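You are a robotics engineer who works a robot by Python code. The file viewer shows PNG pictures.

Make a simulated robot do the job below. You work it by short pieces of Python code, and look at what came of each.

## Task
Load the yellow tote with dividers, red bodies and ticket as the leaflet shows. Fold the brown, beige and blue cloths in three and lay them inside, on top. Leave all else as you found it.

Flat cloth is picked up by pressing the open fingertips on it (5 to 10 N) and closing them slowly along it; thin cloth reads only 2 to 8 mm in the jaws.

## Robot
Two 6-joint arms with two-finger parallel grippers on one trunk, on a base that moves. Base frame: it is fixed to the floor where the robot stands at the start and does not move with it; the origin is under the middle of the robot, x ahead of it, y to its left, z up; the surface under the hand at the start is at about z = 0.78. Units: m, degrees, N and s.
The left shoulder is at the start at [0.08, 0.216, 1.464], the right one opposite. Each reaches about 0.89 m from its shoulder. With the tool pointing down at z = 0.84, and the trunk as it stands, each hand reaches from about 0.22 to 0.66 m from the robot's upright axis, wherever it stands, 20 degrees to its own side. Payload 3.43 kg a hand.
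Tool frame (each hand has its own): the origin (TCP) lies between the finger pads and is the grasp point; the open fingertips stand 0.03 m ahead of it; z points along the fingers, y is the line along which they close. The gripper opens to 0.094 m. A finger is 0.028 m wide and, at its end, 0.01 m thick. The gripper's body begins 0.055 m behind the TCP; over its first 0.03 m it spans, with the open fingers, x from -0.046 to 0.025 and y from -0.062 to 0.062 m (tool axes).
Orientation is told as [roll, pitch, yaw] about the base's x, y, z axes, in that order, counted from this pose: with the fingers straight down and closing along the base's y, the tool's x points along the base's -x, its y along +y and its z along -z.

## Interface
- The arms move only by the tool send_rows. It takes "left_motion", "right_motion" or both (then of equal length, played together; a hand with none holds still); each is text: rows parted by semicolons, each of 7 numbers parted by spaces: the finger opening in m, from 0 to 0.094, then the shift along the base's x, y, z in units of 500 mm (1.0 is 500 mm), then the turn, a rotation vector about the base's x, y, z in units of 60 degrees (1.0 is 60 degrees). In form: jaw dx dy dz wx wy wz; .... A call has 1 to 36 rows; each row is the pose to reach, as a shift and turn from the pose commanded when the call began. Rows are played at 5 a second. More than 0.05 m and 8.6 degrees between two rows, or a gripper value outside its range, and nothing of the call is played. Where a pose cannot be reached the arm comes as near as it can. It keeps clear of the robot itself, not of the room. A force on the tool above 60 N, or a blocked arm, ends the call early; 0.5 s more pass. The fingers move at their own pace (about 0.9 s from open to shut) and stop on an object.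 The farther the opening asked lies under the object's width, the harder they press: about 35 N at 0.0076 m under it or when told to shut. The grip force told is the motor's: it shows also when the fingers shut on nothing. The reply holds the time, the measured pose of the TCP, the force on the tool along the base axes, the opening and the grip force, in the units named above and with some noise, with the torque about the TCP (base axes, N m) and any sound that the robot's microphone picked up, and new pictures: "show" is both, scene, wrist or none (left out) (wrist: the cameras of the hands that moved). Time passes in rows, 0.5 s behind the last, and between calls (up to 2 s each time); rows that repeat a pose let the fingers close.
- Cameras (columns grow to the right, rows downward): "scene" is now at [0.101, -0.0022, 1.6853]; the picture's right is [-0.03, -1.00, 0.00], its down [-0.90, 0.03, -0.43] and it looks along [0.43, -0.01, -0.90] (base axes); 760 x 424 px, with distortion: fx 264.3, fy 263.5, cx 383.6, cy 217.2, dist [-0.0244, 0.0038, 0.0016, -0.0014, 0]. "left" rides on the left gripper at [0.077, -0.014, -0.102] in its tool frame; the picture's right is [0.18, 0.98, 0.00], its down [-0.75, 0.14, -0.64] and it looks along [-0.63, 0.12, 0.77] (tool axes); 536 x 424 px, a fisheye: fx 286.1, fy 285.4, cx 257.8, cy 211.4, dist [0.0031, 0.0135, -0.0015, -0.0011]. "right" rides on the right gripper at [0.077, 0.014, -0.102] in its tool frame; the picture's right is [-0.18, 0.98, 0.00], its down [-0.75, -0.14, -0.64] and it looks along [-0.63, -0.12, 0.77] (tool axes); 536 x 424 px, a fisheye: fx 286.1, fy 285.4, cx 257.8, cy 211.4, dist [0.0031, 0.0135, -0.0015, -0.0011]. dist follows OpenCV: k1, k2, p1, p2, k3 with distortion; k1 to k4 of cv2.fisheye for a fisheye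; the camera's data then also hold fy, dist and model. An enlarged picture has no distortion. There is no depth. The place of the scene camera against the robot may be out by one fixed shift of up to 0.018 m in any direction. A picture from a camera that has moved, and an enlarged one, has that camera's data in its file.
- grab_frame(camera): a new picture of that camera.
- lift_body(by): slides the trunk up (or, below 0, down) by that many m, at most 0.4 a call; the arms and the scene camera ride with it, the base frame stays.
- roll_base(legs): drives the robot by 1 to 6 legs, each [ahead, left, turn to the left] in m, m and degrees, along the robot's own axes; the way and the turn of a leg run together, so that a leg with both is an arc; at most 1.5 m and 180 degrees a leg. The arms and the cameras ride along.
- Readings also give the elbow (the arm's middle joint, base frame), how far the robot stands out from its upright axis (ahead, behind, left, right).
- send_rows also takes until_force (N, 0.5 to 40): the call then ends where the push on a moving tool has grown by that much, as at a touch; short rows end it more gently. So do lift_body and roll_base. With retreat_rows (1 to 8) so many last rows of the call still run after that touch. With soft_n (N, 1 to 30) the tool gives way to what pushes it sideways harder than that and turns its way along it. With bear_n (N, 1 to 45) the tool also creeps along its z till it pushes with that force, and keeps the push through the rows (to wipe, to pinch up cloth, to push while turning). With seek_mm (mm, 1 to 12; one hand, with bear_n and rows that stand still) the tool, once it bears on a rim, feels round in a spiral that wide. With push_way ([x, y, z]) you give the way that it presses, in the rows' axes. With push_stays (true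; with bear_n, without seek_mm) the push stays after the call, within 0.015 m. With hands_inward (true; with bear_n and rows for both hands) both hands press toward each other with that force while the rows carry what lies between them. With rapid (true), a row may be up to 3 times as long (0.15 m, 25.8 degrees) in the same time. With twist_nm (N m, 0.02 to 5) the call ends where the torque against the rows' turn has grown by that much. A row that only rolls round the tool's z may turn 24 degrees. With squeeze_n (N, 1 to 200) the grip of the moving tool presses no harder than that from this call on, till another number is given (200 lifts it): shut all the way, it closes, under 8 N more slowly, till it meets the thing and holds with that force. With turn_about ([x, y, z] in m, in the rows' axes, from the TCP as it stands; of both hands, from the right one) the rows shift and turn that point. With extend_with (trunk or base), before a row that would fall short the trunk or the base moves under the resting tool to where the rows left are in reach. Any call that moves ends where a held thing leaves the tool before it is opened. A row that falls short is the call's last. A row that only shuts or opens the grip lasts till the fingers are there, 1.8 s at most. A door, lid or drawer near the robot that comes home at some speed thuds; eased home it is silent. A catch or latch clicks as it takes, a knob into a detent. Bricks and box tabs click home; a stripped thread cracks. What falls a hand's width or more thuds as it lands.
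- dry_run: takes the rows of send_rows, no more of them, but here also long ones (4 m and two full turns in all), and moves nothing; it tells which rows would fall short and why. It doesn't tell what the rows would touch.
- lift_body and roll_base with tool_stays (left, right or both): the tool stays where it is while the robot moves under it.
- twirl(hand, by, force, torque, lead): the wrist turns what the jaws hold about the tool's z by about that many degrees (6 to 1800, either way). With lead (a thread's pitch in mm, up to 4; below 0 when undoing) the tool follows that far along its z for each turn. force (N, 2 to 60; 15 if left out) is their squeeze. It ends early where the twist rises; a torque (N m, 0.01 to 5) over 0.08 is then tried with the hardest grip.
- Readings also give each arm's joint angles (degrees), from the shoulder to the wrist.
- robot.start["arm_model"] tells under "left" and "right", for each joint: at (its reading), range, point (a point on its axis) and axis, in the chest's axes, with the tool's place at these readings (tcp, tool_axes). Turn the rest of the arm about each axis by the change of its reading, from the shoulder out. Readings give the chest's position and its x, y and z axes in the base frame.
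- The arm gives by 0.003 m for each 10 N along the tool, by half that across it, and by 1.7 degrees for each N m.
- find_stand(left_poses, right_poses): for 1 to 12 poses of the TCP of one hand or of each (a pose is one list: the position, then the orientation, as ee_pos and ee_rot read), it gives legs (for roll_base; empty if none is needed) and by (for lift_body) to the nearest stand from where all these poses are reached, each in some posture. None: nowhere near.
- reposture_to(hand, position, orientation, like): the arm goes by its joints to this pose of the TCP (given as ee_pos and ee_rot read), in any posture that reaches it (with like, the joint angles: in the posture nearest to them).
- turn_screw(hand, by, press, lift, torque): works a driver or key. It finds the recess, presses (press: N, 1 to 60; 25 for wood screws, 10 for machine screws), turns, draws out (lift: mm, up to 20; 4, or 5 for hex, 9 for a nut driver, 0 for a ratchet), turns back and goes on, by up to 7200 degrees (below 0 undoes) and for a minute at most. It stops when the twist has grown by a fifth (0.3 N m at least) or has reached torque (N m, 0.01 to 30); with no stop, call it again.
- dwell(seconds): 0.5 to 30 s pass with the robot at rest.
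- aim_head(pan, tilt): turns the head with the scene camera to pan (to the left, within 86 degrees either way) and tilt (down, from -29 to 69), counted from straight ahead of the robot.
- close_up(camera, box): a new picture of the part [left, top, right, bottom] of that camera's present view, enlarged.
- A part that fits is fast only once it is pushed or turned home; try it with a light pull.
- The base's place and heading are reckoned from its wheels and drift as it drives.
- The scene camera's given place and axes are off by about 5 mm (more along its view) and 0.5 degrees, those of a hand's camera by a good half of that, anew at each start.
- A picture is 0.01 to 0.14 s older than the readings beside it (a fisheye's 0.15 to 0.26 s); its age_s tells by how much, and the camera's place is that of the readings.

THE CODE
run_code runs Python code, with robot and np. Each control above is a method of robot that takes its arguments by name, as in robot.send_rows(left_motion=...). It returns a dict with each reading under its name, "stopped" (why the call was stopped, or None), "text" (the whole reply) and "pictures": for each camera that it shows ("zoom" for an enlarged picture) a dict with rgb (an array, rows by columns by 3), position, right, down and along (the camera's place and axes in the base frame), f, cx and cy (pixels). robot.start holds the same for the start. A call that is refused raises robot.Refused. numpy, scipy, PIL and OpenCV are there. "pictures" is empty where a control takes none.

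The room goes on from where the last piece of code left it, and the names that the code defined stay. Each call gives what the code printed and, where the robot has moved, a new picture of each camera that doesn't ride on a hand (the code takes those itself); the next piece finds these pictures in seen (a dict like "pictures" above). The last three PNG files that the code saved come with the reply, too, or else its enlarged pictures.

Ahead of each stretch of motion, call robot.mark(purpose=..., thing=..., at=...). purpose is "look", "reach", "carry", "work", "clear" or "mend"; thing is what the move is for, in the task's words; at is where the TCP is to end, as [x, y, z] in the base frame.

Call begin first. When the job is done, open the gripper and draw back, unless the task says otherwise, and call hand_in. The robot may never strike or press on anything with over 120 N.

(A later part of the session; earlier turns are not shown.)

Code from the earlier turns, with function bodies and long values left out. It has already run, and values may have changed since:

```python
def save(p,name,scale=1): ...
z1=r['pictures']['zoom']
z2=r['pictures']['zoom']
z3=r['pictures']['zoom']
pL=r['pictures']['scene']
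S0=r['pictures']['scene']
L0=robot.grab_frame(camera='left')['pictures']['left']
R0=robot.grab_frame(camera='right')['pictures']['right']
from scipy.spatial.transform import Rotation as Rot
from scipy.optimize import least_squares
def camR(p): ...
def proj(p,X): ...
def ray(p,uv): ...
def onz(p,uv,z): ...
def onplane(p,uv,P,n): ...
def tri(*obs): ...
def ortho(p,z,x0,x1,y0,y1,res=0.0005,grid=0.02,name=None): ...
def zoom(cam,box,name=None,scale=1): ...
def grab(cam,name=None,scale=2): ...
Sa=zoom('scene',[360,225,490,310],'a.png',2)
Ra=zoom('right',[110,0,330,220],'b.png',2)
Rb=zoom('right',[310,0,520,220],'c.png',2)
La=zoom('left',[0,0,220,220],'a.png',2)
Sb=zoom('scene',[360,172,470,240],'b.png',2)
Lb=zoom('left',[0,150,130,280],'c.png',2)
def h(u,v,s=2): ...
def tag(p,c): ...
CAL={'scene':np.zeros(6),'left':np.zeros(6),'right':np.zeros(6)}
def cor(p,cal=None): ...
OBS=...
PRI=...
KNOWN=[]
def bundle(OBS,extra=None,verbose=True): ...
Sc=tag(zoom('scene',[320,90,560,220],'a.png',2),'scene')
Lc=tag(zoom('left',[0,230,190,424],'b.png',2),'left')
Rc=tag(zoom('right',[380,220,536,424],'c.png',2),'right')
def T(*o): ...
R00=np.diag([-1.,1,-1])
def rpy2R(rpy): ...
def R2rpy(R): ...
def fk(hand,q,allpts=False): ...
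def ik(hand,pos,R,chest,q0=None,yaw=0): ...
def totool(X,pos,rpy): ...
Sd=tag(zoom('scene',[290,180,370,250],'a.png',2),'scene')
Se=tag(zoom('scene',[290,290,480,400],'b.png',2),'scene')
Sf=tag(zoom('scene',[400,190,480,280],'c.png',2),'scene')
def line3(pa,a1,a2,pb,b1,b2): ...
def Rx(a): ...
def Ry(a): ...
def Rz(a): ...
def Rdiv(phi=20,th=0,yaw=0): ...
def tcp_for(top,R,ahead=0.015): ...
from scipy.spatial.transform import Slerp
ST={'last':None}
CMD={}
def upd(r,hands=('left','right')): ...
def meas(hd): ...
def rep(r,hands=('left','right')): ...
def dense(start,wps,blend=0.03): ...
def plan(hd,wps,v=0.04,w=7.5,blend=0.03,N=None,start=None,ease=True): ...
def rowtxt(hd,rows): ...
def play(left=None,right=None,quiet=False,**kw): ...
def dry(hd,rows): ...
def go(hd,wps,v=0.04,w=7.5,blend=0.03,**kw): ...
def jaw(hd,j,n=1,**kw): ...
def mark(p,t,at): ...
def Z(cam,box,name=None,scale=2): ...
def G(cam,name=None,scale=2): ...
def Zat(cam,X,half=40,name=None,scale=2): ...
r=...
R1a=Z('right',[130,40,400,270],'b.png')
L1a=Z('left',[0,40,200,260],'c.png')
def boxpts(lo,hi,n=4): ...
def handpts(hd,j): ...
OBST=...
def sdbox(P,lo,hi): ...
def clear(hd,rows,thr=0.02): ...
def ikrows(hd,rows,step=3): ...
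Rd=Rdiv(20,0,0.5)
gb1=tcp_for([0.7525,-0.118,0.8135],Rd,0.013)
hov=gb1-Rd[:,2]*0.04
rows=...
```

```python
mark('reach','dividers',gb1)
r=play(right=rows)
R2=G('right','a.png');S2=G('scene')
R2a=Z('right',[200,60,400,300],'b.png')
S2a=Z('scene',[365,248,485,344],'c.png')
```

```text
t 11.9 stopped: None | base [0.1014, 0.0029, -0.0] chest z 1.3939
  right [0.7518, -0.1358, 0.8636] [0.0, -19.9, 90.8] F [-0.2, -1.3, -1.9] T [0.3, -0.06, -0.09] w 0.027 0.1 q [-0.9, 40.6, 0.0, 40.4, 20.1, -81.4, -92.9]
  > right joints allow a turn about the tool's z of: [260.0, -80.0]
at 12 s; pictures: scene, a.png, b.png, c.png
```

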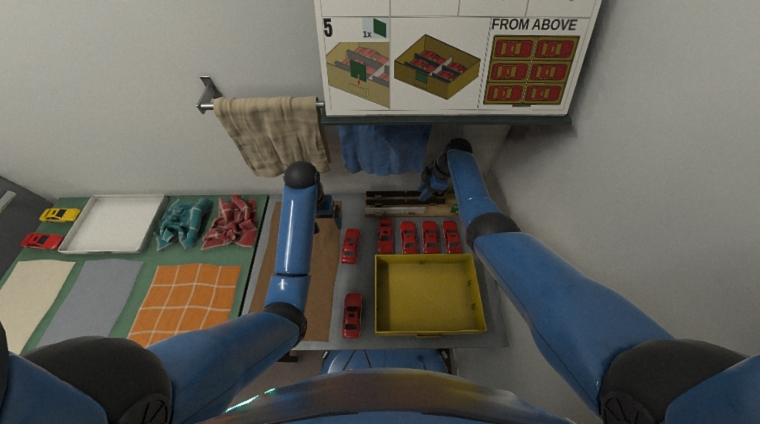

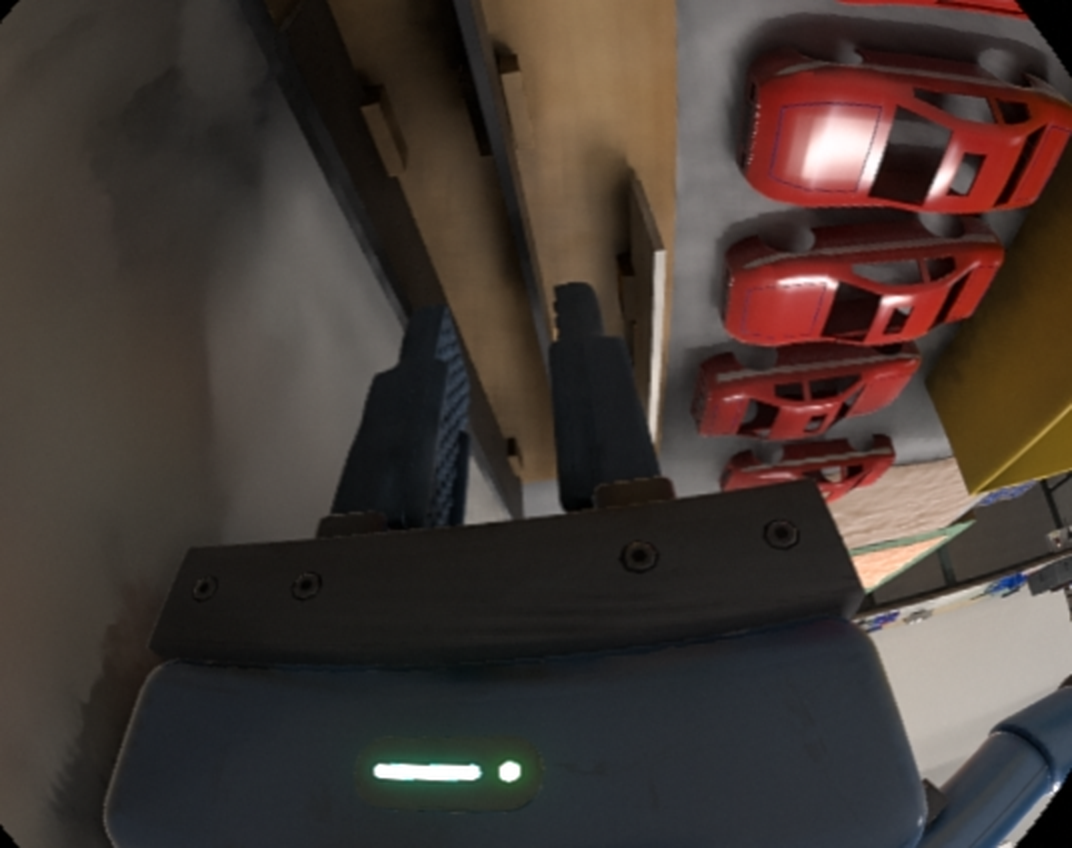

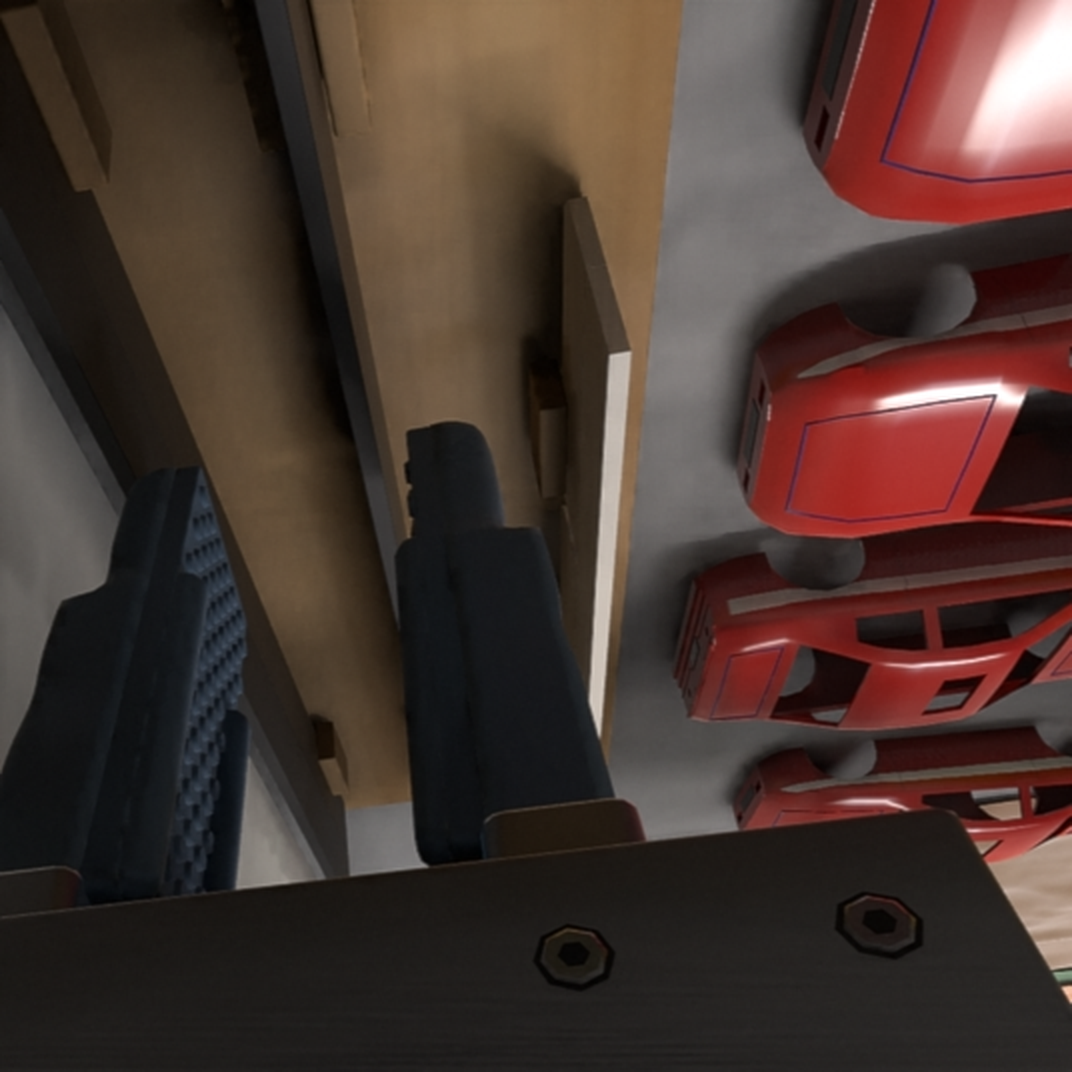

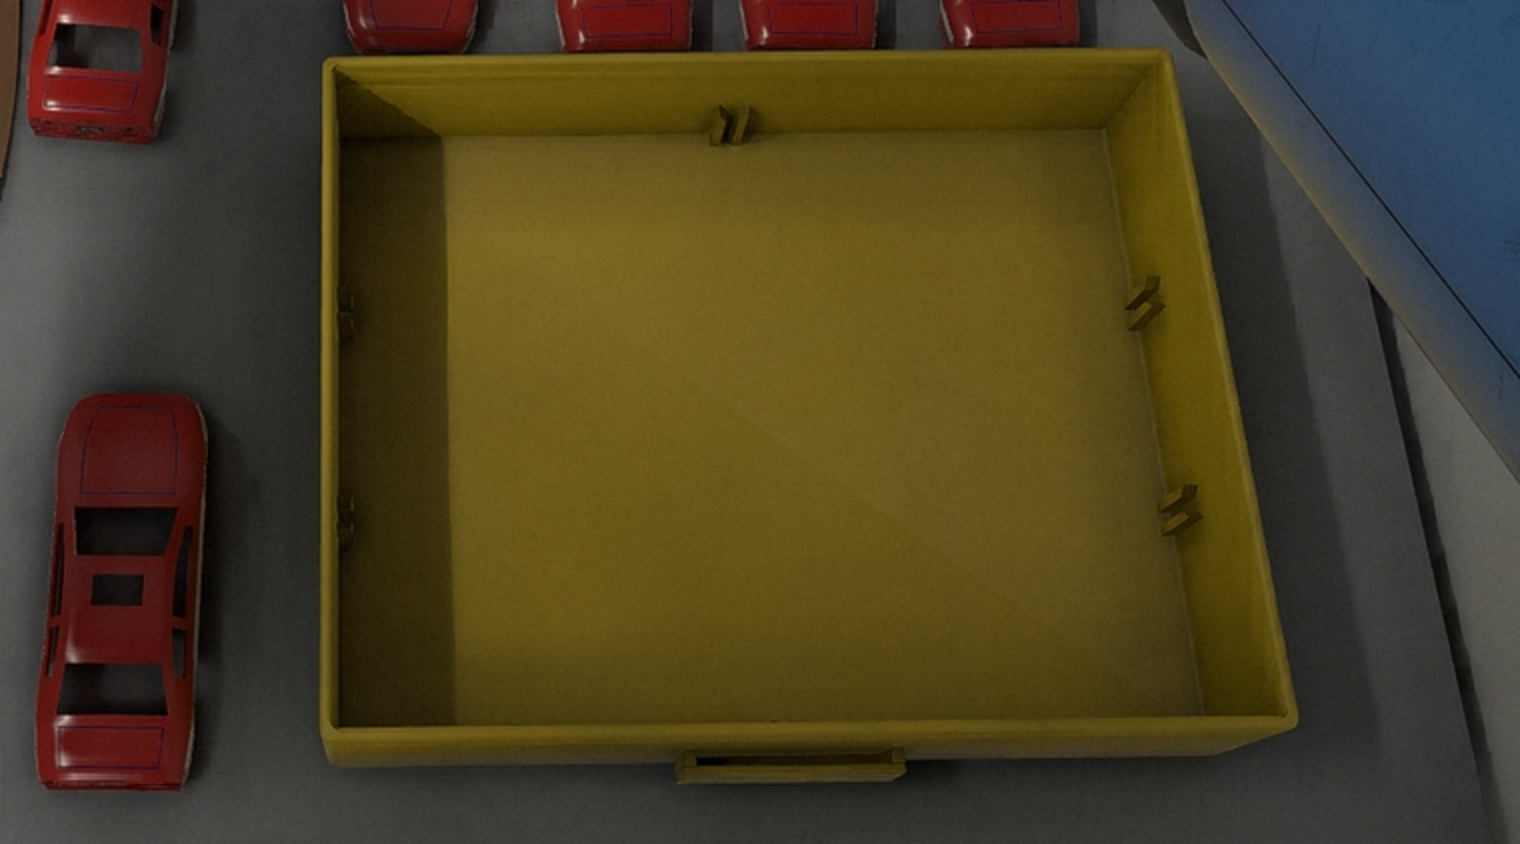

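```python
S2b=Z('scene',[360,178,475,258],'a.png')
S2c=Z('scene',[445,270,495,320],'b.png')
R2b=Z('right',[80,0,300,200],'c.png')
```

```text
at 12 s; pictures: a.png, b.png, c.png
```

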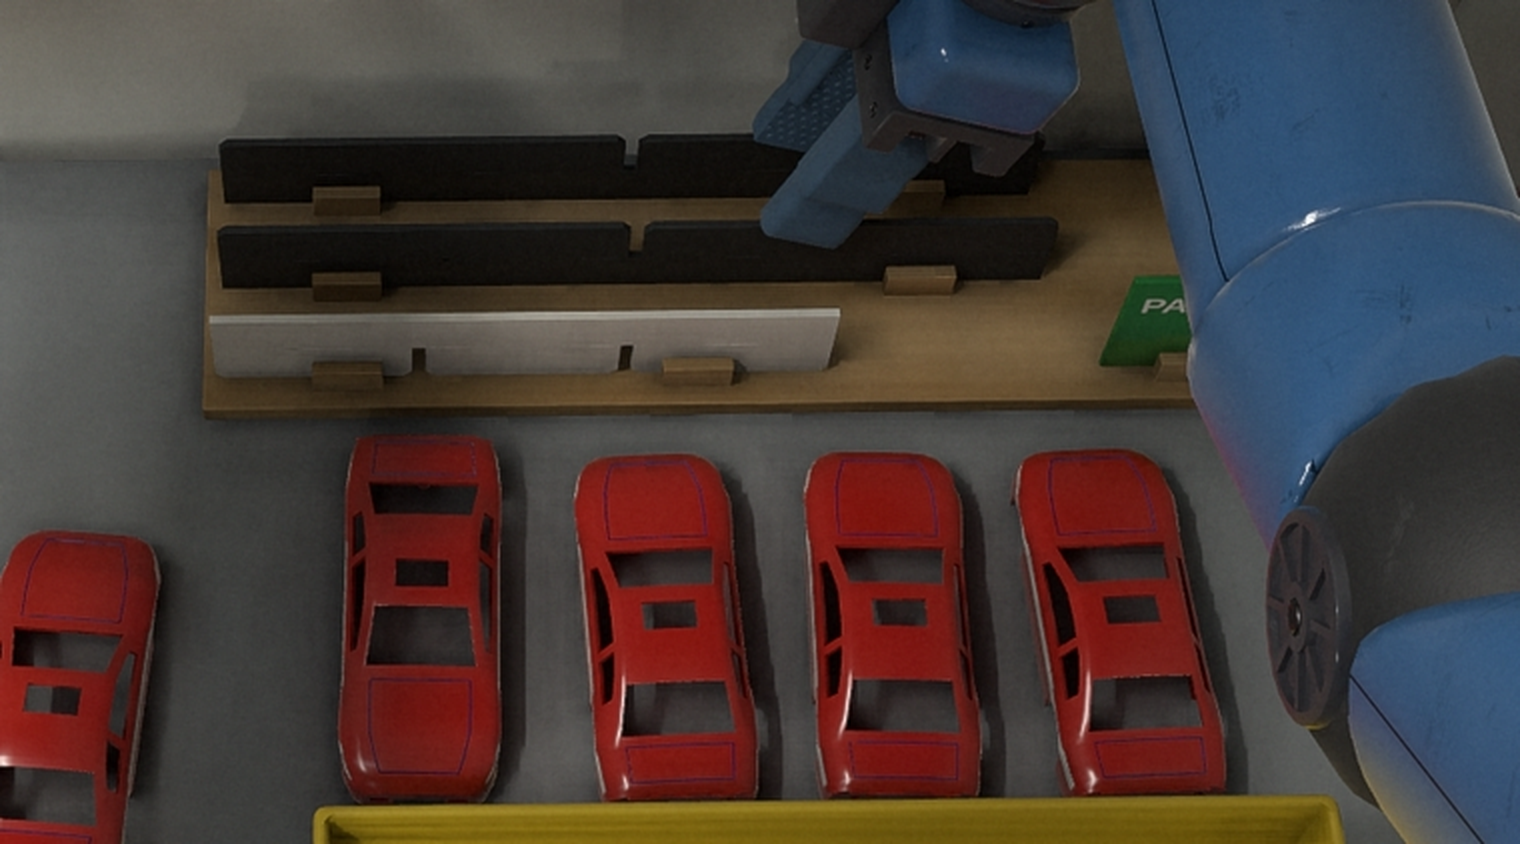

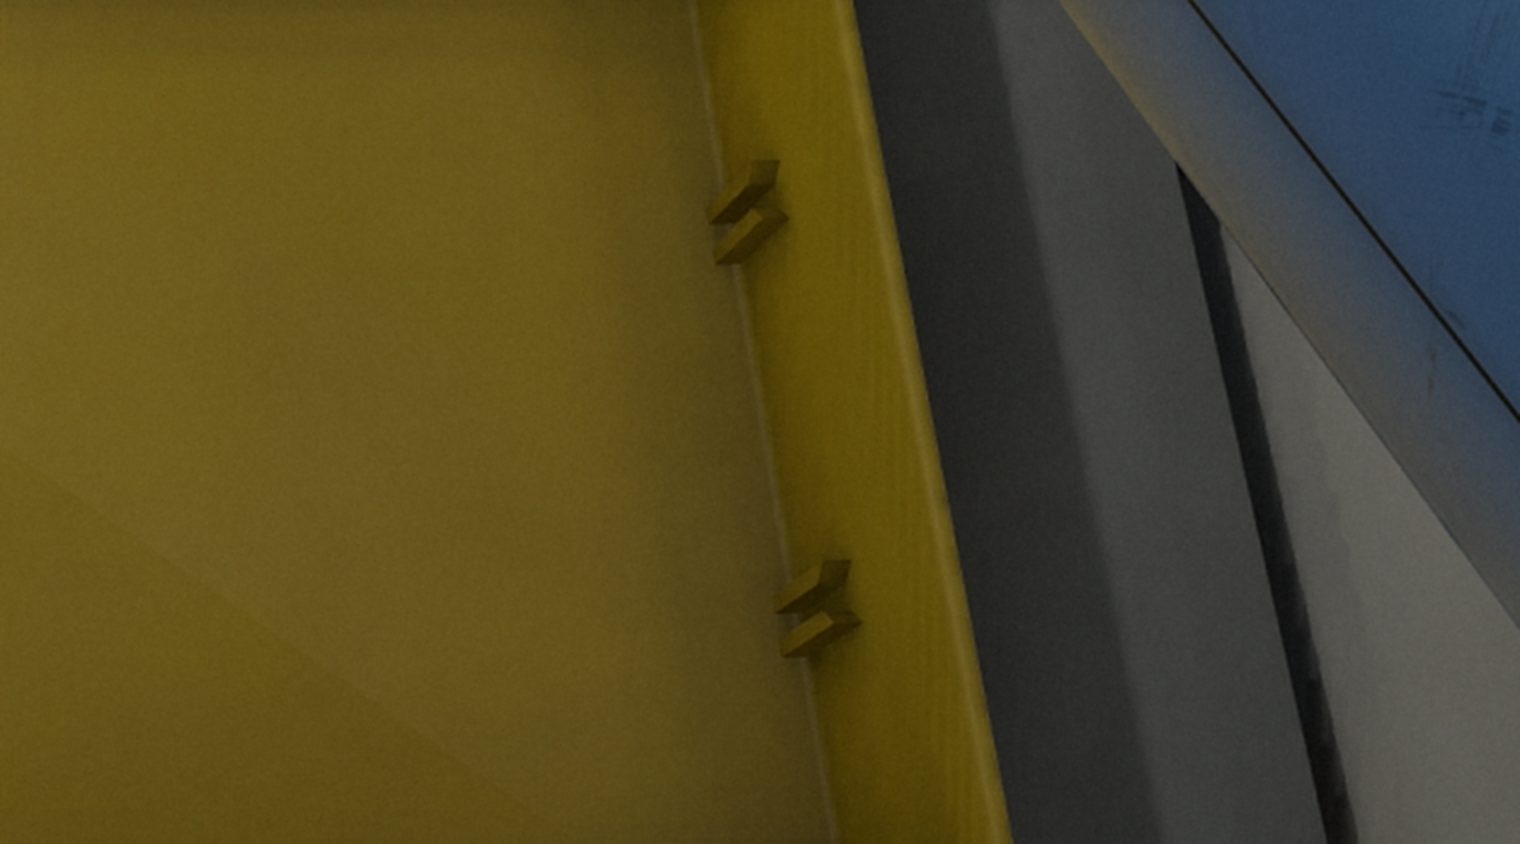

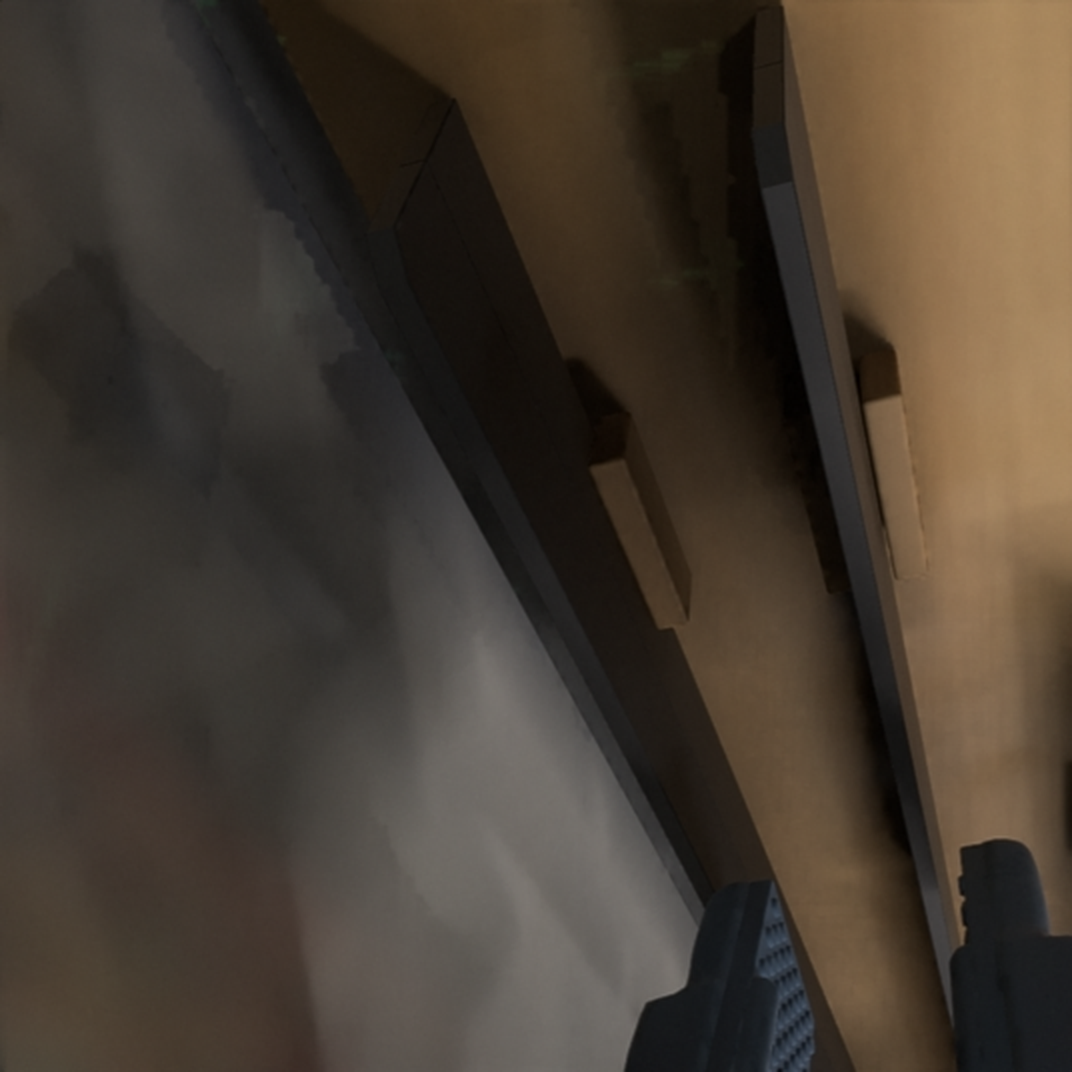

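```python
for p in (Sa,Sb,Sc,Sd,Se,Sf,La,Lb,Lc,Ra,Rb,Rc,S0,L0,R0,pL,z1,z2,z3): p['ep']=0
EP={0:np.zeros(3)}
_cor=cor
def cor(p,cal=None):
    c=(cal or CAL)[p['cam']]; R=camR(p); U,_,Vt=np.linalg.svd(R);R=U@Vt
    q=dict(p); pos=np.asarray(p['position'])+c[:3]@R
    R2_=Rot.from_rotvec(c[3:]).as_matrix()@R
    if 'ep' in p:
        e=(cal or {}).get(('ep',p['ep']),EP[p['ep']]);Q=Rz(np.degrees(e[2]));pos=Q@pos+[e[0],e[1],0];R2_=R2_@Q.T
    q['position']=pos;q['right'],q['down'],q['along']=R2_; return q
def bundle(OBS,extra=None,verbose=True):
    keys=[k for k,o in OBS.items() if len(o)>1]
    X0=np.array([tri(*[(cor(p),uv) for p,uv in OBS[k]])[0] for k in keys])
    names=['scene','left','right'];eps=list(EP);nb=18+3*len(eps)
    pics={}
    for i,k in enumerate(keys):
        for p,uv in OBS[k]: pics.setdefault(id(p),[p,[],[]]);pics[id(p)][1].append(i);pics[id(p)][2].append(uv)
    def res(v):
        cal={n:v[6*i:6*i+6] for i,n in enumerate(names)}
        for i,e in enumerate(eps): cal[('ep',e)]=v[18+3*i:21+3*i]
        X=v[nb:].reshape(-1,3); out=[]
        for p,ii,uv in pics.values():
            dist=np.linalg.norm(X[ii]-p['position'],axis=1); s=np.hypot(0.8,0.0004/dist*p['f'])
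            out.append(((proj(cor(p,cal),X[ii])-uv)/s[:,None]).ravel())
        for p,uv,x,s in KNOWN: out.append((proj(cor(p,cal),x)[0]-uv)/s)
        for n in names: out.append(cal[n]/PRI[n])
        for e in eps: out.append(cal[('ep',e)]/[0.005,0.005,0.005])
        if extra: out.append(np.array(extra(dict(zip(keys,X)))))
        return np.concatenate(out)
    v0=np.r_[np.concatenate([CAL[n] for n in names]+[EP[e] for e in eps]),X0.ravel()]
    s=least_squares(res,v0,loss='soft_l1',x_scale=0.002)
    for i,n in enumerate(names): CAL[n]=s.x[6*i:6*i+6]
    for i,e in enumerate(eps): EP[e]=s.x[18+3*i:21+3*i]
    P=dict(zip(keys,s.x[nb:].reshape(-1,3)))
    for n in names: print(n,CAL[n][:3]*1000,np.degrees(CAL[n][3:]))
    print(EP)
    if verbose:
        for k in keys: print(k,P[k],[round(float(np.linalg.norm(proj(cor(p),P[k])[0]-uv)),1) for p,uv in OBS[k]])
    return P
def add(k,*o): OBS.setdefault(k,[]).extend([(p,h(u,v)) for p,u,v in o])
add('c3wsA',(S2b,367,665),(L1a,582,393));add('c3wsB',(S2b,475,665),(L1a,431,364))
add('c3hoodA',(S2b,370,679),(L1a,571,372),(Lb,938,133));add('c3hoodB',(S2b,471,679),(L1a,431,343),(Lb,796,109))
add('c3trA',(S2b,372,473),(L1a,645,643),(R2a,757,715));add('c3trB',(S2b,476,475),(L1a,525,620),(R2a,783,648))
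add('c4hoodA',(S2b,609,539),(L1a,330,514),(R2a,947,511));add('c4hoodB',(S2b,706,537),(L1a,203,499),(R2a,995,395))
add('c4trA',(S2b,627,745),(L1a,138,176),(R1a,1010,513));add('c4trB',(S2b,734,742),(R1a,870,543))
add('c5hoodA',(S2b,842,536),(R1a,724,781),(R2,855,191));add('c5hoodB',(S2b,938,536),(R1a,621,793),(R2,881,106))
add('c5trA',(S2b,850,741),(R1a,725,569));add('c5trB',(S2b,957,741),(R1a,596,587))
add('c6hoodA',(S2b,1056,534),(R1a,497,810));add('c6hoodB',(S2b,1153,531),(R1a,404,825))
add('c6trA',(S2b,1096,739),(R1a,438,617));add('c6trB',(S2b,1202,735),(R1a,320,641))
add('c2hoodA',(S2b,22,616),(L1a,1026,542),(Sd,1017,494));add('c2hoodB',(S2b,121,622),(L1a,910,512),(Sd,1118,501))
add('c2trA',(S2a,45,78),(L1a,1063,230),(Sd,979,703));add('c2trB',(S2a,138,84),(L1a,908,181),(Sd,1089,709))
add('c1sunA',(S2a,91,605));add('c1rwA',(S2a,58,714));add('c1rwB',(S2a,167,715));add('c1wsA',(S2a,74,507))
add('whiteTR',(S2b,840,312),(L1a,101,737),(R2a,620,351))
add('floorFR',(R1a,222,469),(S2a,1104,128))
add('gRFn',(S2c,789,216),(R1a,19,143),(Ra,484,727));add('gRFf',(S2c,779,160),(R1a,49,208),(Ra,498,760))
add('gRNn',(S2c,861,622),(Ra,379,443));add('gRNf',(S2c,851,560),(Ra,396,493))
add('gFr',(S2a,754,107),(R1a,789,402),(Ra,994,871));add('gFl',(S2a,720,104),(R1a,838,391),(Ra,1032,866))
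add('rimFL',(S2a,324,59));add('rimNL',(S2a,321,736))
add('rimFR',(S2a,1170,51),(R1a,127,622),(Ra,541,1033));add('rimNR',(S2a,1297,725),(Ra,119,22))
add('tickBL',(S2b,1100,365));add('tickTL',(S2b,1135,278))
add('blk1',(S2b,885,267),(R2b,896,580),(Sb,882,251));add('blk2',(S2b,955,266),(R2b,863,402),(Sb,956,250))
P=bundle(OBS)
```

```text
scene [-3.1031 -5.1599 18.5909] [0.3036 0.1873 0.0002]
left [-0.7385 -1.4935 -5.3669] [-0.0153  0.0616 -0.0173]
right [ 2.9835 -1.2979 -1.7449] [0.043  0.0112 0.0769]
{0: array([0.0023, 0.0006, 0.0006])}
rimFL [0.5168 0.0314 0.8592] [0.9, 1.1, 1.2, 0.7, 0.8]
rimNL [0.2998 0.0287 0.8569] [0.6, 1.1, 1.1]
floorFR [ 0.518  -0.2584  0.7864] [0.3, 0.2, 0.3, 0.5]
floorFL [0.5123 0.027  0.7891] [0.3, 0.3]
whiteTR [ 0.706  -0.1381  0.8249] [0.4, 0.1, 0.2, 0.4, 0.6]
b1TR [ 0.743  -0.2152  0.8228] [0.8, 0.6]
b2TR [ 0.7791 -0.2147  0.8226] [1.1, 0.8]
b1BR [ 0.742  -0.2153  0.7895] [0.4, 0.3]
tickBL [ 0.7067 -0.2322  0.7897] [0.5, 0.9, 0.2, 0.5]
tickTL [ 0.7065 -0.2316  0.8455] [0.3, 0.2, 0.4]
tickTR [ 0.7082 -0.2911  0.8439] [0.3, 0.4]
c1sunA [0.3444 0.1067 0.8127] [0.2, 0.6, 0.6, 0.1]
c1rwA [0.3124 0.1163 0.8049] [0.4, 0.7, 0.3, 0.5]
c1rwB [0.3121 0.0808 0.8045] [0.5, 0.3, 0.1, 0.2]
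c1wsA [0.3771 0.1156 0.8035] [0.5, 0.5, 0.5, 0.2]
c3wsA [0.5877 0.0187 0.8024] [0.7, 0.3, 0.5, 0.1]
c3wsB [ 0.5875 -0.0161  0.8026] [0.7, 0.9, 0.2, 0.4]
c4hoodA [ 0.6327 -0.0599  0.802 ] [0.8, 1.3, 0.6, 0.1, 1.0]
c4hoodB [ 0.6343 -0.092   0.802 ] [1.1, 0.0, 0.9, 0.5, 0.6]
c5hoodA [ 0.6351 -0.1358  0.8019] [0.7, 0.5, 1.6, 0.5, 0.4]
c5hoodB [ 0.6346 -0.1677  0.8019] [0.7, 0.2, 0.6, 0.3, 0.3]
c3hoodA [0.583  0.0173 0.8017] [0.2, 0.6, 0.6]
c3hoodB [ 0.5828 -0.0147  0.8016] [0.4, 0.1, 0.4]
c3trA [0.6563 0.0169 0.8037] [0.7, 0.8, 1.0]
c3trB [ 0.6558 -0.0169  0.8035] [0.2, 0.3, 0.4]
c4trA [ 0.5594 -0.0632  0.803 ] [0.8, 0.1, 0.8]
c4trB [ 0.5611 -0.0969  0.8027] [0.1, 0.1]
c5trA [ 0.5618 -0.1334  0.8022] [0.1, 0.1]
c5trB [ 0.5624 -0.1672  0.8001] [0.6, 0.5]
c6hoodA [ 0.6364 -0.2076  0.7995] [0.9, 0.9]
c6hoodB [ 0.6371 -0.2391  0.7999] [0.5, 0.5]
c6trA [ 0.563  -0.2107  0.8009] [0.4, 0.4]
c6trB [ 0.5656 -0.2452  0.7984] [0.1, 0.1]
c2hoodA [0.6057 0.1298 0.8004] [0.1, 0.3, 0.2]
c2hoodB [0.6034 0.0978 0.8002] [0.3, 0.1, 0.3]
c2trA [0.5319 0.1371 0.8019] [1.1, 0.1, 1.0]
c2trB [0.5295 0.1031 0.8025] [0.5, 0.2, 0.7]
gRFn [ 0.4435 -0.261   0.8152] [0.7, 0.3, 0.3]
gRFf [ 0.454  -0.2611  0.8143] [0.6, 0.5, 0.6]
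gRNn [ 0.3731 -0.263   0.8114] [0.2, 0.2]
gRNf [ 0.3852 -0.2658  0.8034] [0.1, 0.1]
gFr [ 0.5146 -0.1221  0.8195] [0.8, 1.8, 0.8]
gFl [ 0.5163 -0.1106  0.8164] [0.2, 0.5, 0.6]
rimFR [ 0.5209 -0.2624  0.8576] [0.4, 0.3, 0.2]
rimNR [ 0.304  -0.2651  0.8571] [0.7, 0.5]
blk1 [ 0.7393 -0.1595  0.8003] [0.2, 0.3, 0.1]
blk2 [ 0.7395 -0.1835  0.801 ] [0.2, 0.5, 0.4]
at 12 s; pictures: none, as the robot has not moved
```

```python
r=ST['last'];pl,Rl=meas('left');prr,Rr=meas('right')
S2d=Zat('scene',pl+[0,-0.03,0.03],half=28,name='a.png')
R2c=Z('right',[60,200,460,400],'b.png')
L2c=Z('left',[50,200,450,400],'c.png')
print(pl,prr)
```

```text
[0.5934 0.1904 0.9328] [ 0.7518 -0.1358  0.8636]
at 12 s; pictures: a.png, b.png, c.png
```

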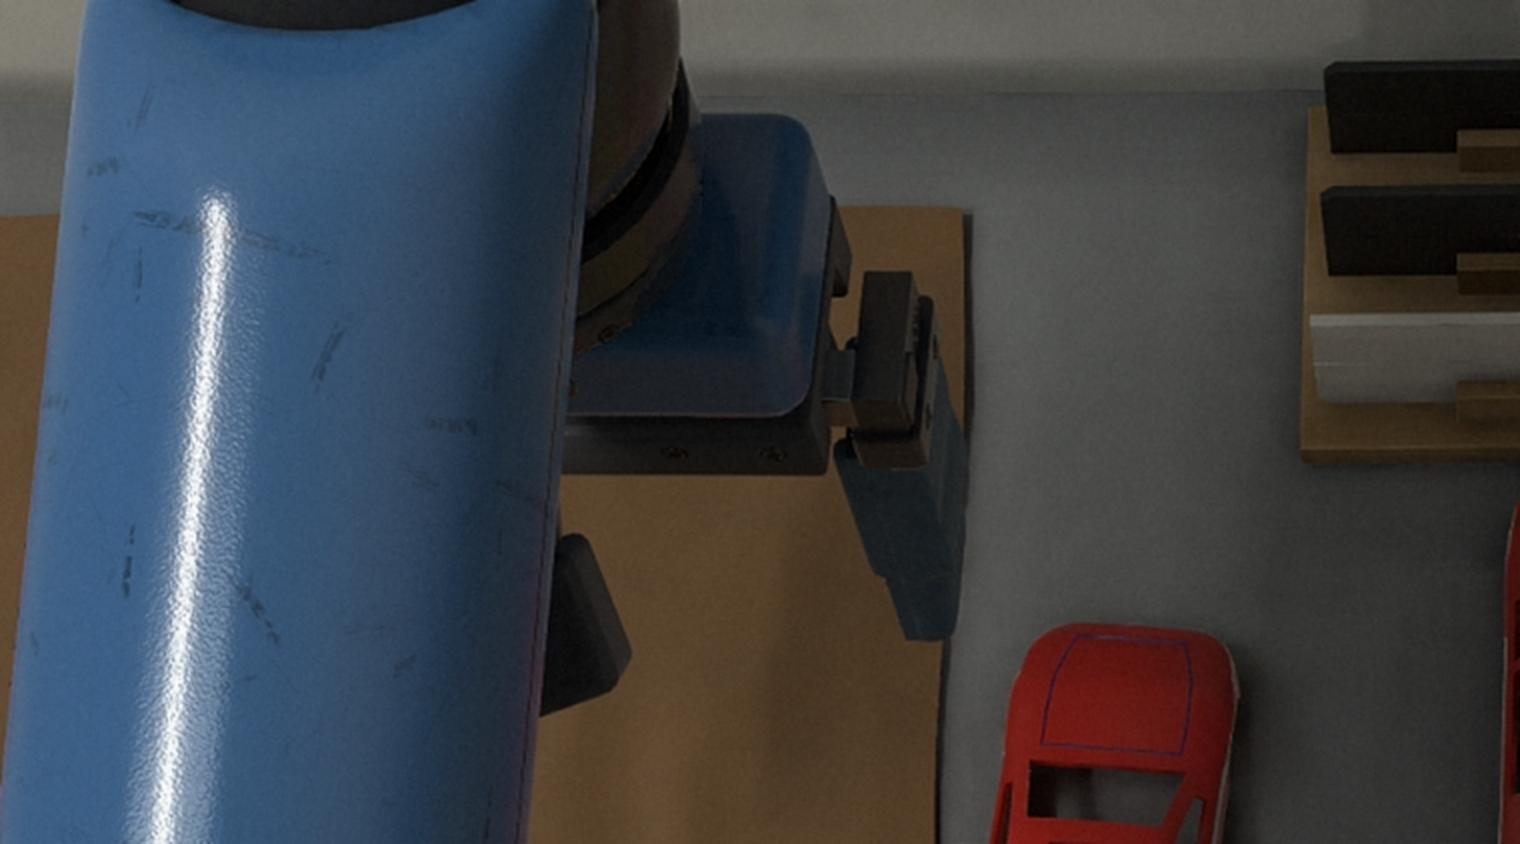

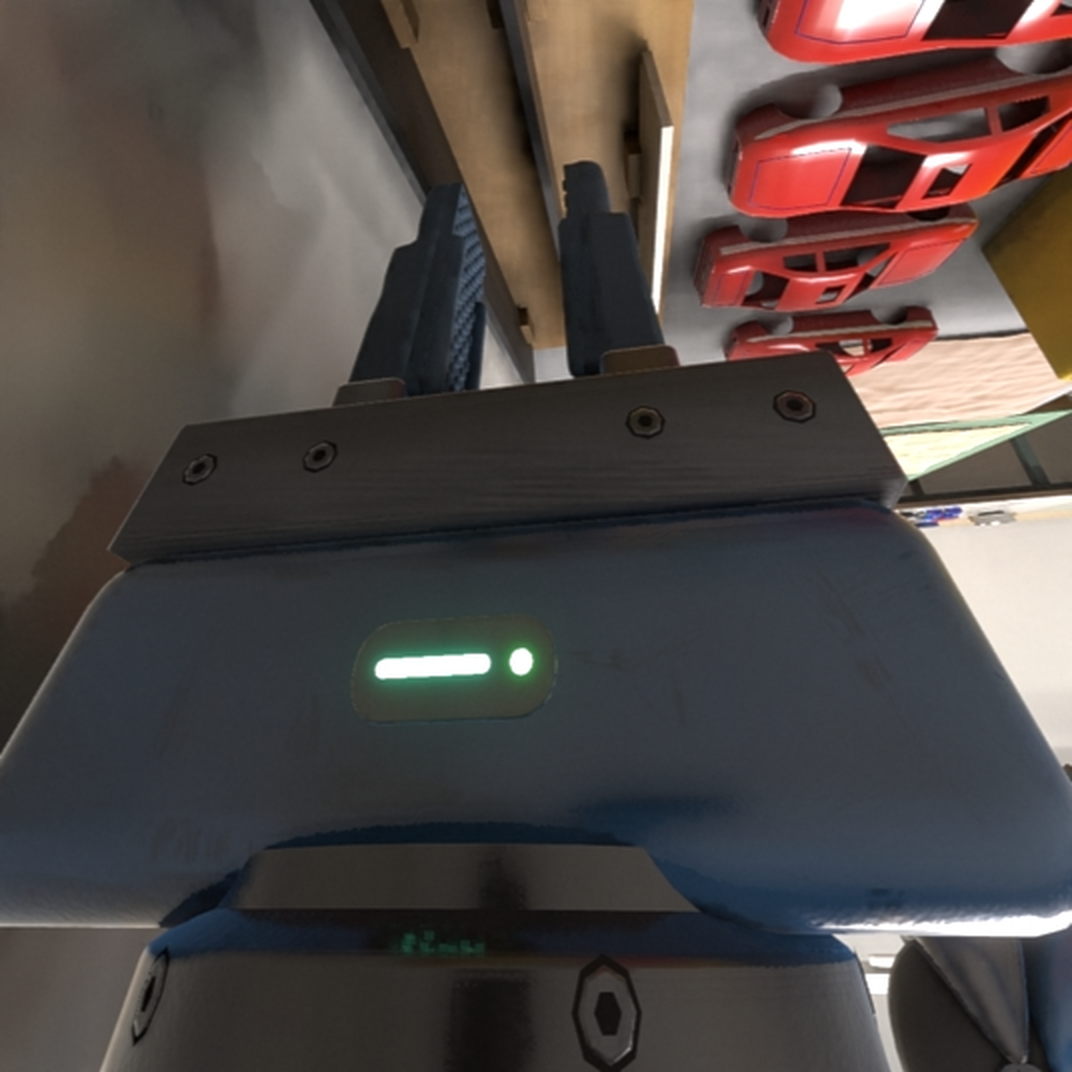

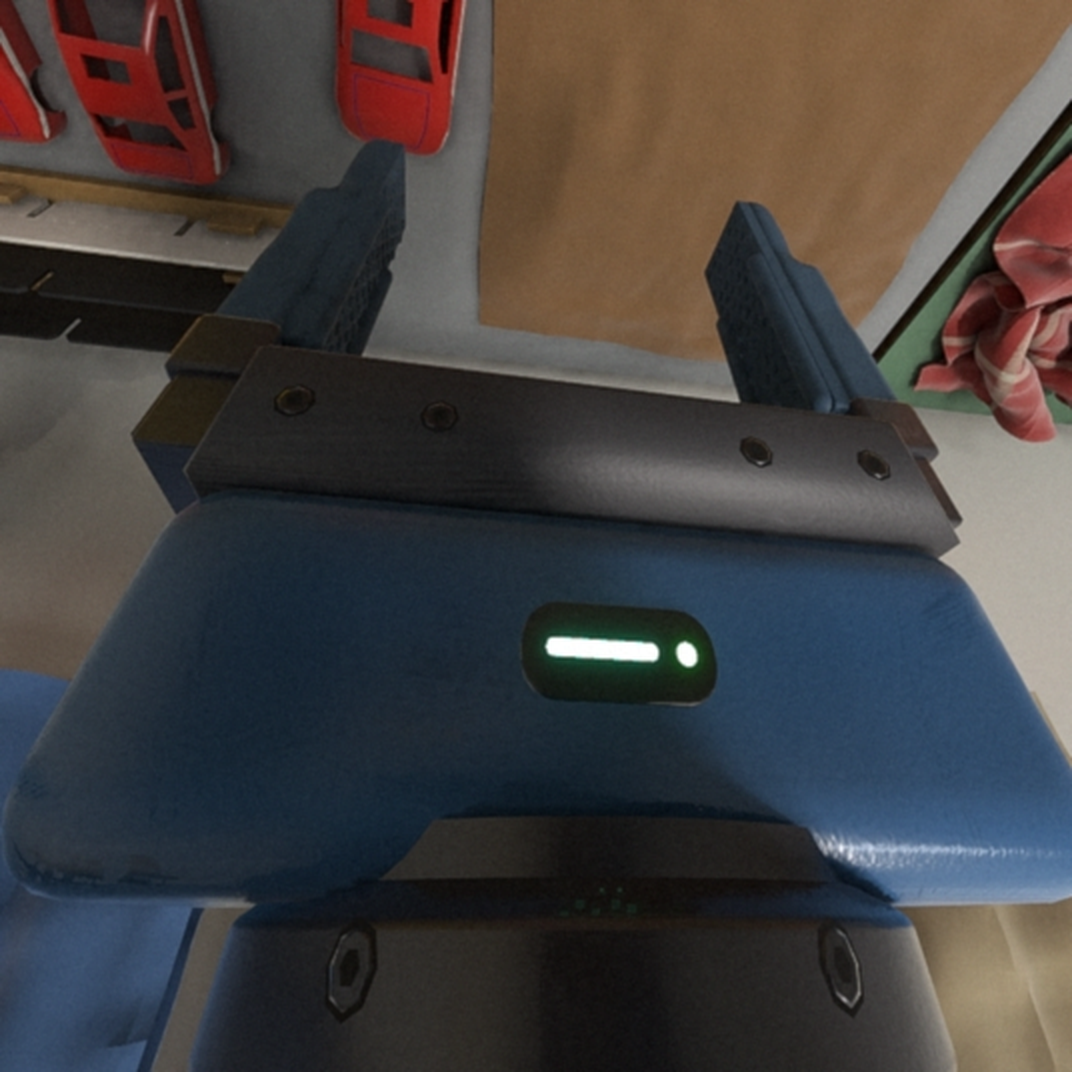

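```python
pl0=np.array(robot.start['left_ee_pos']);pr0=np.array(robot.start['right_ee_pos'])
pr1=np.array([0.5215,-0.1885,0.9164])
TOOL=[]
def tadd(p,pos,R,lst,j=None):
    q={k:v for k,v in p.items() if k!='ep'}
    for n,u,v in lst: TOOL.append((q,np.array(pos),R,n,h(u,v),j))
tadd(R2c,prr,Rr,[('-b',199,468),('-a',319,456),('a',645,421),('b',794,405),('-c',185,426),('c',828,350)])
tadd(L2c,pl,Rl,[('-b',293,400),('-a',439,416),('a',756,451),('b',874,464),('-c',259,346),('c',888,421),('-f',405,148),('f',737,202)],0.094)
tadd(S2d,pl,Rl,[('-a',675,453),('-b',772,455),('-c',826,474),('-f',906,639)],0.094)
tadd(Sd,pl0,R00,[('-a',673,447),('-b',752,447),('-c',795,465)])
tadd(Sa,pr0,R00,[('b',935,198),('a',1001,198),('c',899,208)])
tadd(R2a,prr,Rr,[('-f',203,466),('f',407,430)],0.0265)
tadd(R1a,pr1,rpy2R([0,-0.1,0]),[('-f',193,617),('f',779,516)],0.094)
TP0=np.array([0.025,-0.063,0.021,0.038,0.025,-0.055,0.0445,0.013,0.03,0.0]);TPS=np.array([.002,.005,.005,.005,.001,.001,.004,.0015,.0012,.001]);TP=TP0.copy()
def tpt(n,t,j):
    s=-1 if n[0]=='-' else 1;k=n[-1]
    return np.array({'a':[t[0],s*t[2],t[1]],'b':[t[0],s*t[3],t[1]],'c':[t[4],s*t[6],t[5]],'f':[t[7],s*((j or 0)/2+t[9]),t[8]]}[k])
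def bundle(OBS,extra=None,verbose=True):
    global TP
    keys=[k for k,o in OBS.items() if len(o)>1]
    X0=np.array([tri(*[(cor(p),uv) for p,uv in OBS[k]])[0] for k in keys])
    names=['scene','left','right'];eps=list(EP);nt=18+3*len(eps);nb=nt+len(TP0)
    pics={}
    for i,k in enumerate(keys):
        for p,uv in OBS[k]: pics.setdefault(id(p),[p,[],[]]);pics[id(p)][1].append(i);pics[id(p)][2].append(uv)
    def res(v):
        cal={n:v[6*i:6*i+6] for i,n in enumerate(names)}
        for i,e in enumerate(eps): cal[('ep',e)]=v[18+3*i:21+3*i]
        X=v[nb:].reshape(-1,3); out=[];t=v[nt:nb];cc={}
        for p,ii,uv in pics.values():
            dist=np.linalg.norm(X[ii]-p['position'],axis=1); s=np.hypot(0.8,0.0006/dist*p['f'])
            out.append(((proj(cor(p,cal),X[ii])-uv)/s[:,None]).ravel())
        for p,pos,R,n,uv,j in TOOL:
            x=pos+R@tpt(n,t,j);d=np.linalg.norm(x-p['position'])
            if id(p) not in cc: cc[id(p)]=cor(p,cal)
            s=np.hypot(0.7,(0.0006 if p['cam']=='scene' or n[-1]=='f' else 0.0002)/d*p['f'])
            out.append((proj(cc[id(p)],x)[0]-uv)/s)
        out.append((t-TP0)/TPS)
        for n in names: out.append(cal[n]/PRI[n])
        for e in eps: out.append(cal[('ep',e)]/[0.005,0.005,0.005])
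        if extra: out.append(np.array(extra(dict(zip(keys,X)))))
        return np.concatenate(out)
    v0=np.r_[np.concatenate([CAL[n] for n in names]+[EP[e] for e in eps]),TP,X0.ravel()]
    s=least_squares(res,v0,loss='soft_l1',x_scale=0.002,max_nfev=30)
    for i,n in enumerate(names): CAL[n]=s.x[6*i:6*i+6]
    for i,e in enumerate(eps): EP[e]=s.x[18+3*i:21+3*i]
    TP=s.x[nt:nb];P=dict(zip(keys,s.x[nb:].reshape(-1,3)))
    for n in names: print(n,CAL[n][:3]*1000,np.degrees(CAL[n][3:]))
    print(EP,TP,'cost',s.cost,len(s.fun))
    print([(p['cam'][0],n,round(float(np.linalg.norm(proj(cor(p),pos+R@tpt(n,TP,j))[0]-uv)),1)) for p,pos,R,n,uv,j in TOOL])
    if verbose:
        for k in keys: print(k,P[k],[round(float(np.linalg.norm(proj(cor(p),P[k])[0]-uv)),1) for p,uv in OBS[k]])
    return P
P=bundle(OBS)
```

```text
scene [-0.9914 -4.4232 13.9881] [0.186  0.2843 0.1099]
left [-1.1304 -1.0558 -6.6908] [ 0.0513 -0.0377  0.1014]
right [ 0.5037 -2.2326 -3.8717] [ 0.5647 -0.1729  0.1018]
{0: array([0.0018, 0.0004, 0.0004])} [ 0.0242 -0.0646  0.0217  0.0394  0.023  -0.0556  0.0473  0.013   0.0295  0.0009] cost 40.18588338197945 379
[('r', '-b', 0.7), ('r', '-a', 0.2), ('r', 'a', 0.1), ('r', 'b', 0.1), ('r', '-c', 0.4), ('r', 'c', 0.6), ('l', '-b', 0.4), ('l', '-a', 0.7), ('l', 'a', 0.3), ('l', 'b', 0.6), ('l', '-c', 1.0), ('l', 'c', 0.9), ('l', '-f', 1.6), ('l', 'f', 0.5), ('s', '-a', 1.0), ('s', '-b', 0.4), ('s', '-c', 0.3), ('s', '-f', 0.2), ('s', '-a', 1.1), ('s', '-b', 1.2), ('s', '-c', 0.2), ('s', 'b', 0.7), ('s', 'a', 1.1), ('s', 'c', 1.0), ('r', '-f', 3.6), ('r', 'f', 3.1), ('r', '-f', 4.5), ('r', 'f', 4.8)]
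rimFL [0.5166 0.0306 0.8603] [0.9, 0.7, 0.9, 0.7, 0.7]
rimNL [0.2985 0.0272 0.8569] [1.2, 1.5, 1.6]
floorFR [ 0.5191 -0.2608  0.7862] [0.7, 0.2, 1.4, 0.6]
floorFL [0.5122 0.0262 0.7903] [0.1, 0.1]
whiteTR [ 0.7075 -0.1393  0.8254] [0.5, 0.3, 0.2, 0.5, 0.7]
b1TR [ 0.7449 -0.2167  0.8231] [1.0, 0.6]
b2TR [ 0.7812 -0.2162  0.823 ] [1.4, 0.8]
b1BR [ 0.744  -0.2168  0.7897] [0.2, 0.2]
tickBL [ 0.7086 -0.2338  0.7899] [0.4, 0.8, 0.3, 0.5]
tickTL [ 0.7083 -0.2333  0.8459] [0.3, 0.1, 0.3]
tickTR [ 0.7102 -0.2931  0.8443] [0.4, 0.4]
c1sunA [0.3436 0.1058 0.8128] [0.3, 0.2, 0.2, 0.2]
c1rwA [0.3114 0.1154 0.8047] [0.3, 1.1, 0.4, 0.6]
c1rwB [0.3113 0.0797 0.8043] [0.4, 0.3, 0.2, 0.4]
c1wsA [0.3764 0.1149 0.8037] [0.5, 0.2, 0.3, 0.2]
c3wsA [0.5881 0.018  0.8029] [0.7, 0.4, 0.5, 0.1]
c3wsB [ 0.5881 -0.017   0.8031] [0.7, 1.0, 0.2, 0.3]
c4hoodA [ 0.6335 -0.0606  0.8028] [1.2, 1.4, 0.9, 0.1, 0.9]
c4hoodB [ 0.6353 -0.0929  0.8026] [1.3, 0.3, 1.0, 0.5, 1.5]
c5hoodA [ 0.6362 -0.137   0.8024] [0.6, 0.2, 1.9, 1.0, 0.7]
c5hoodB [ 0.6359 -0.1692  0.8022] [0.7, 0.3, 0.7, 0.6, 0.6]
c3hoodA [0.5835 0.0165 0.8023] [0.2, 0.7, 0.8]
c3hoodB [ 0.5834 -0.0156  0.8021] [0.4, 0.2, 0.6]
c3trA [0.657  0.0167 0.8051] [0.3, 0.2, 0.1]
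c3trB [ 0.6566 -0.0173  0.8046] [0.7, 0.6, 1.4]
c4trA [ 0.56   -0.0641  0.8036] [0.8, 0.3, 1.5]
c4trB [ 0.5614 -0.0981  0.8036] [0.4, 0.3]
c5trA [ 0.5623 -0.1348  0.8028] [0.1, 0.1]
c5trB [ 0.5633 -0.1689  0.8   ] [0.7, 0.7]
c6hoodA [ 0.6371 -0.2091  0.801 ] [1.2, 1.2]
c6hoodB [ 0.6378 -0.2407  0.8016] [0.7, 0.8]
c6trA [ 0.5646 -0.213   0.7994] [0.4, 0.4]
c6trB [ 0.5671 -0.2478  0.7974] [0.4, 0.4]
c2hoodA [0.6057 0.1296 0.8016] [0.2, 0.4, 0.2]
c2hoodB [0.6036 0.0975 0.8012] [0.2, 0.1, 0.3]
c2trA [0.5319 0.1368 0.8026] [1.3, 0.3, 0.8]
c2trB [0.5295 0.1026 0.8032] [0.7, 0.1, 0.6]
gRFn [ 0.4432 -0.2626  0.8175] [0.2, 0.2, 0.3]
gRFf [ 0.4536 -0.2625  0.8168] [0.3, 0.0, 0.2]
gRNn [ 0.3728 -0.2649  0.8133] [0.3, 0.3]
gRNf [ 0.3851 -0.2679  0.8049] [0.0, 0.0]
gFr [ 0.5144 -0.1237  0.821 ] [0.4, 0.8, 0.3]
gFl [ 0.516  -0.1121  0.818 ] [0.5, 1.5, 0.8]
rimFR [ 0.5205 -0.2642  0.8596] [0.5, 1.4, 0.6]
rimNR [ 0.3035 -0.2672  0.8583] [1.2, 0.8]
blk1 [ 0.7412 -0.1607  0.8007] [0.0, 0.1, 0.0]
blk2 [ 0.7414 -0.1848  0.8014] [0.3, 0.7, 0.4]
at 12 s; pictures: none, as the robot has not moved
```

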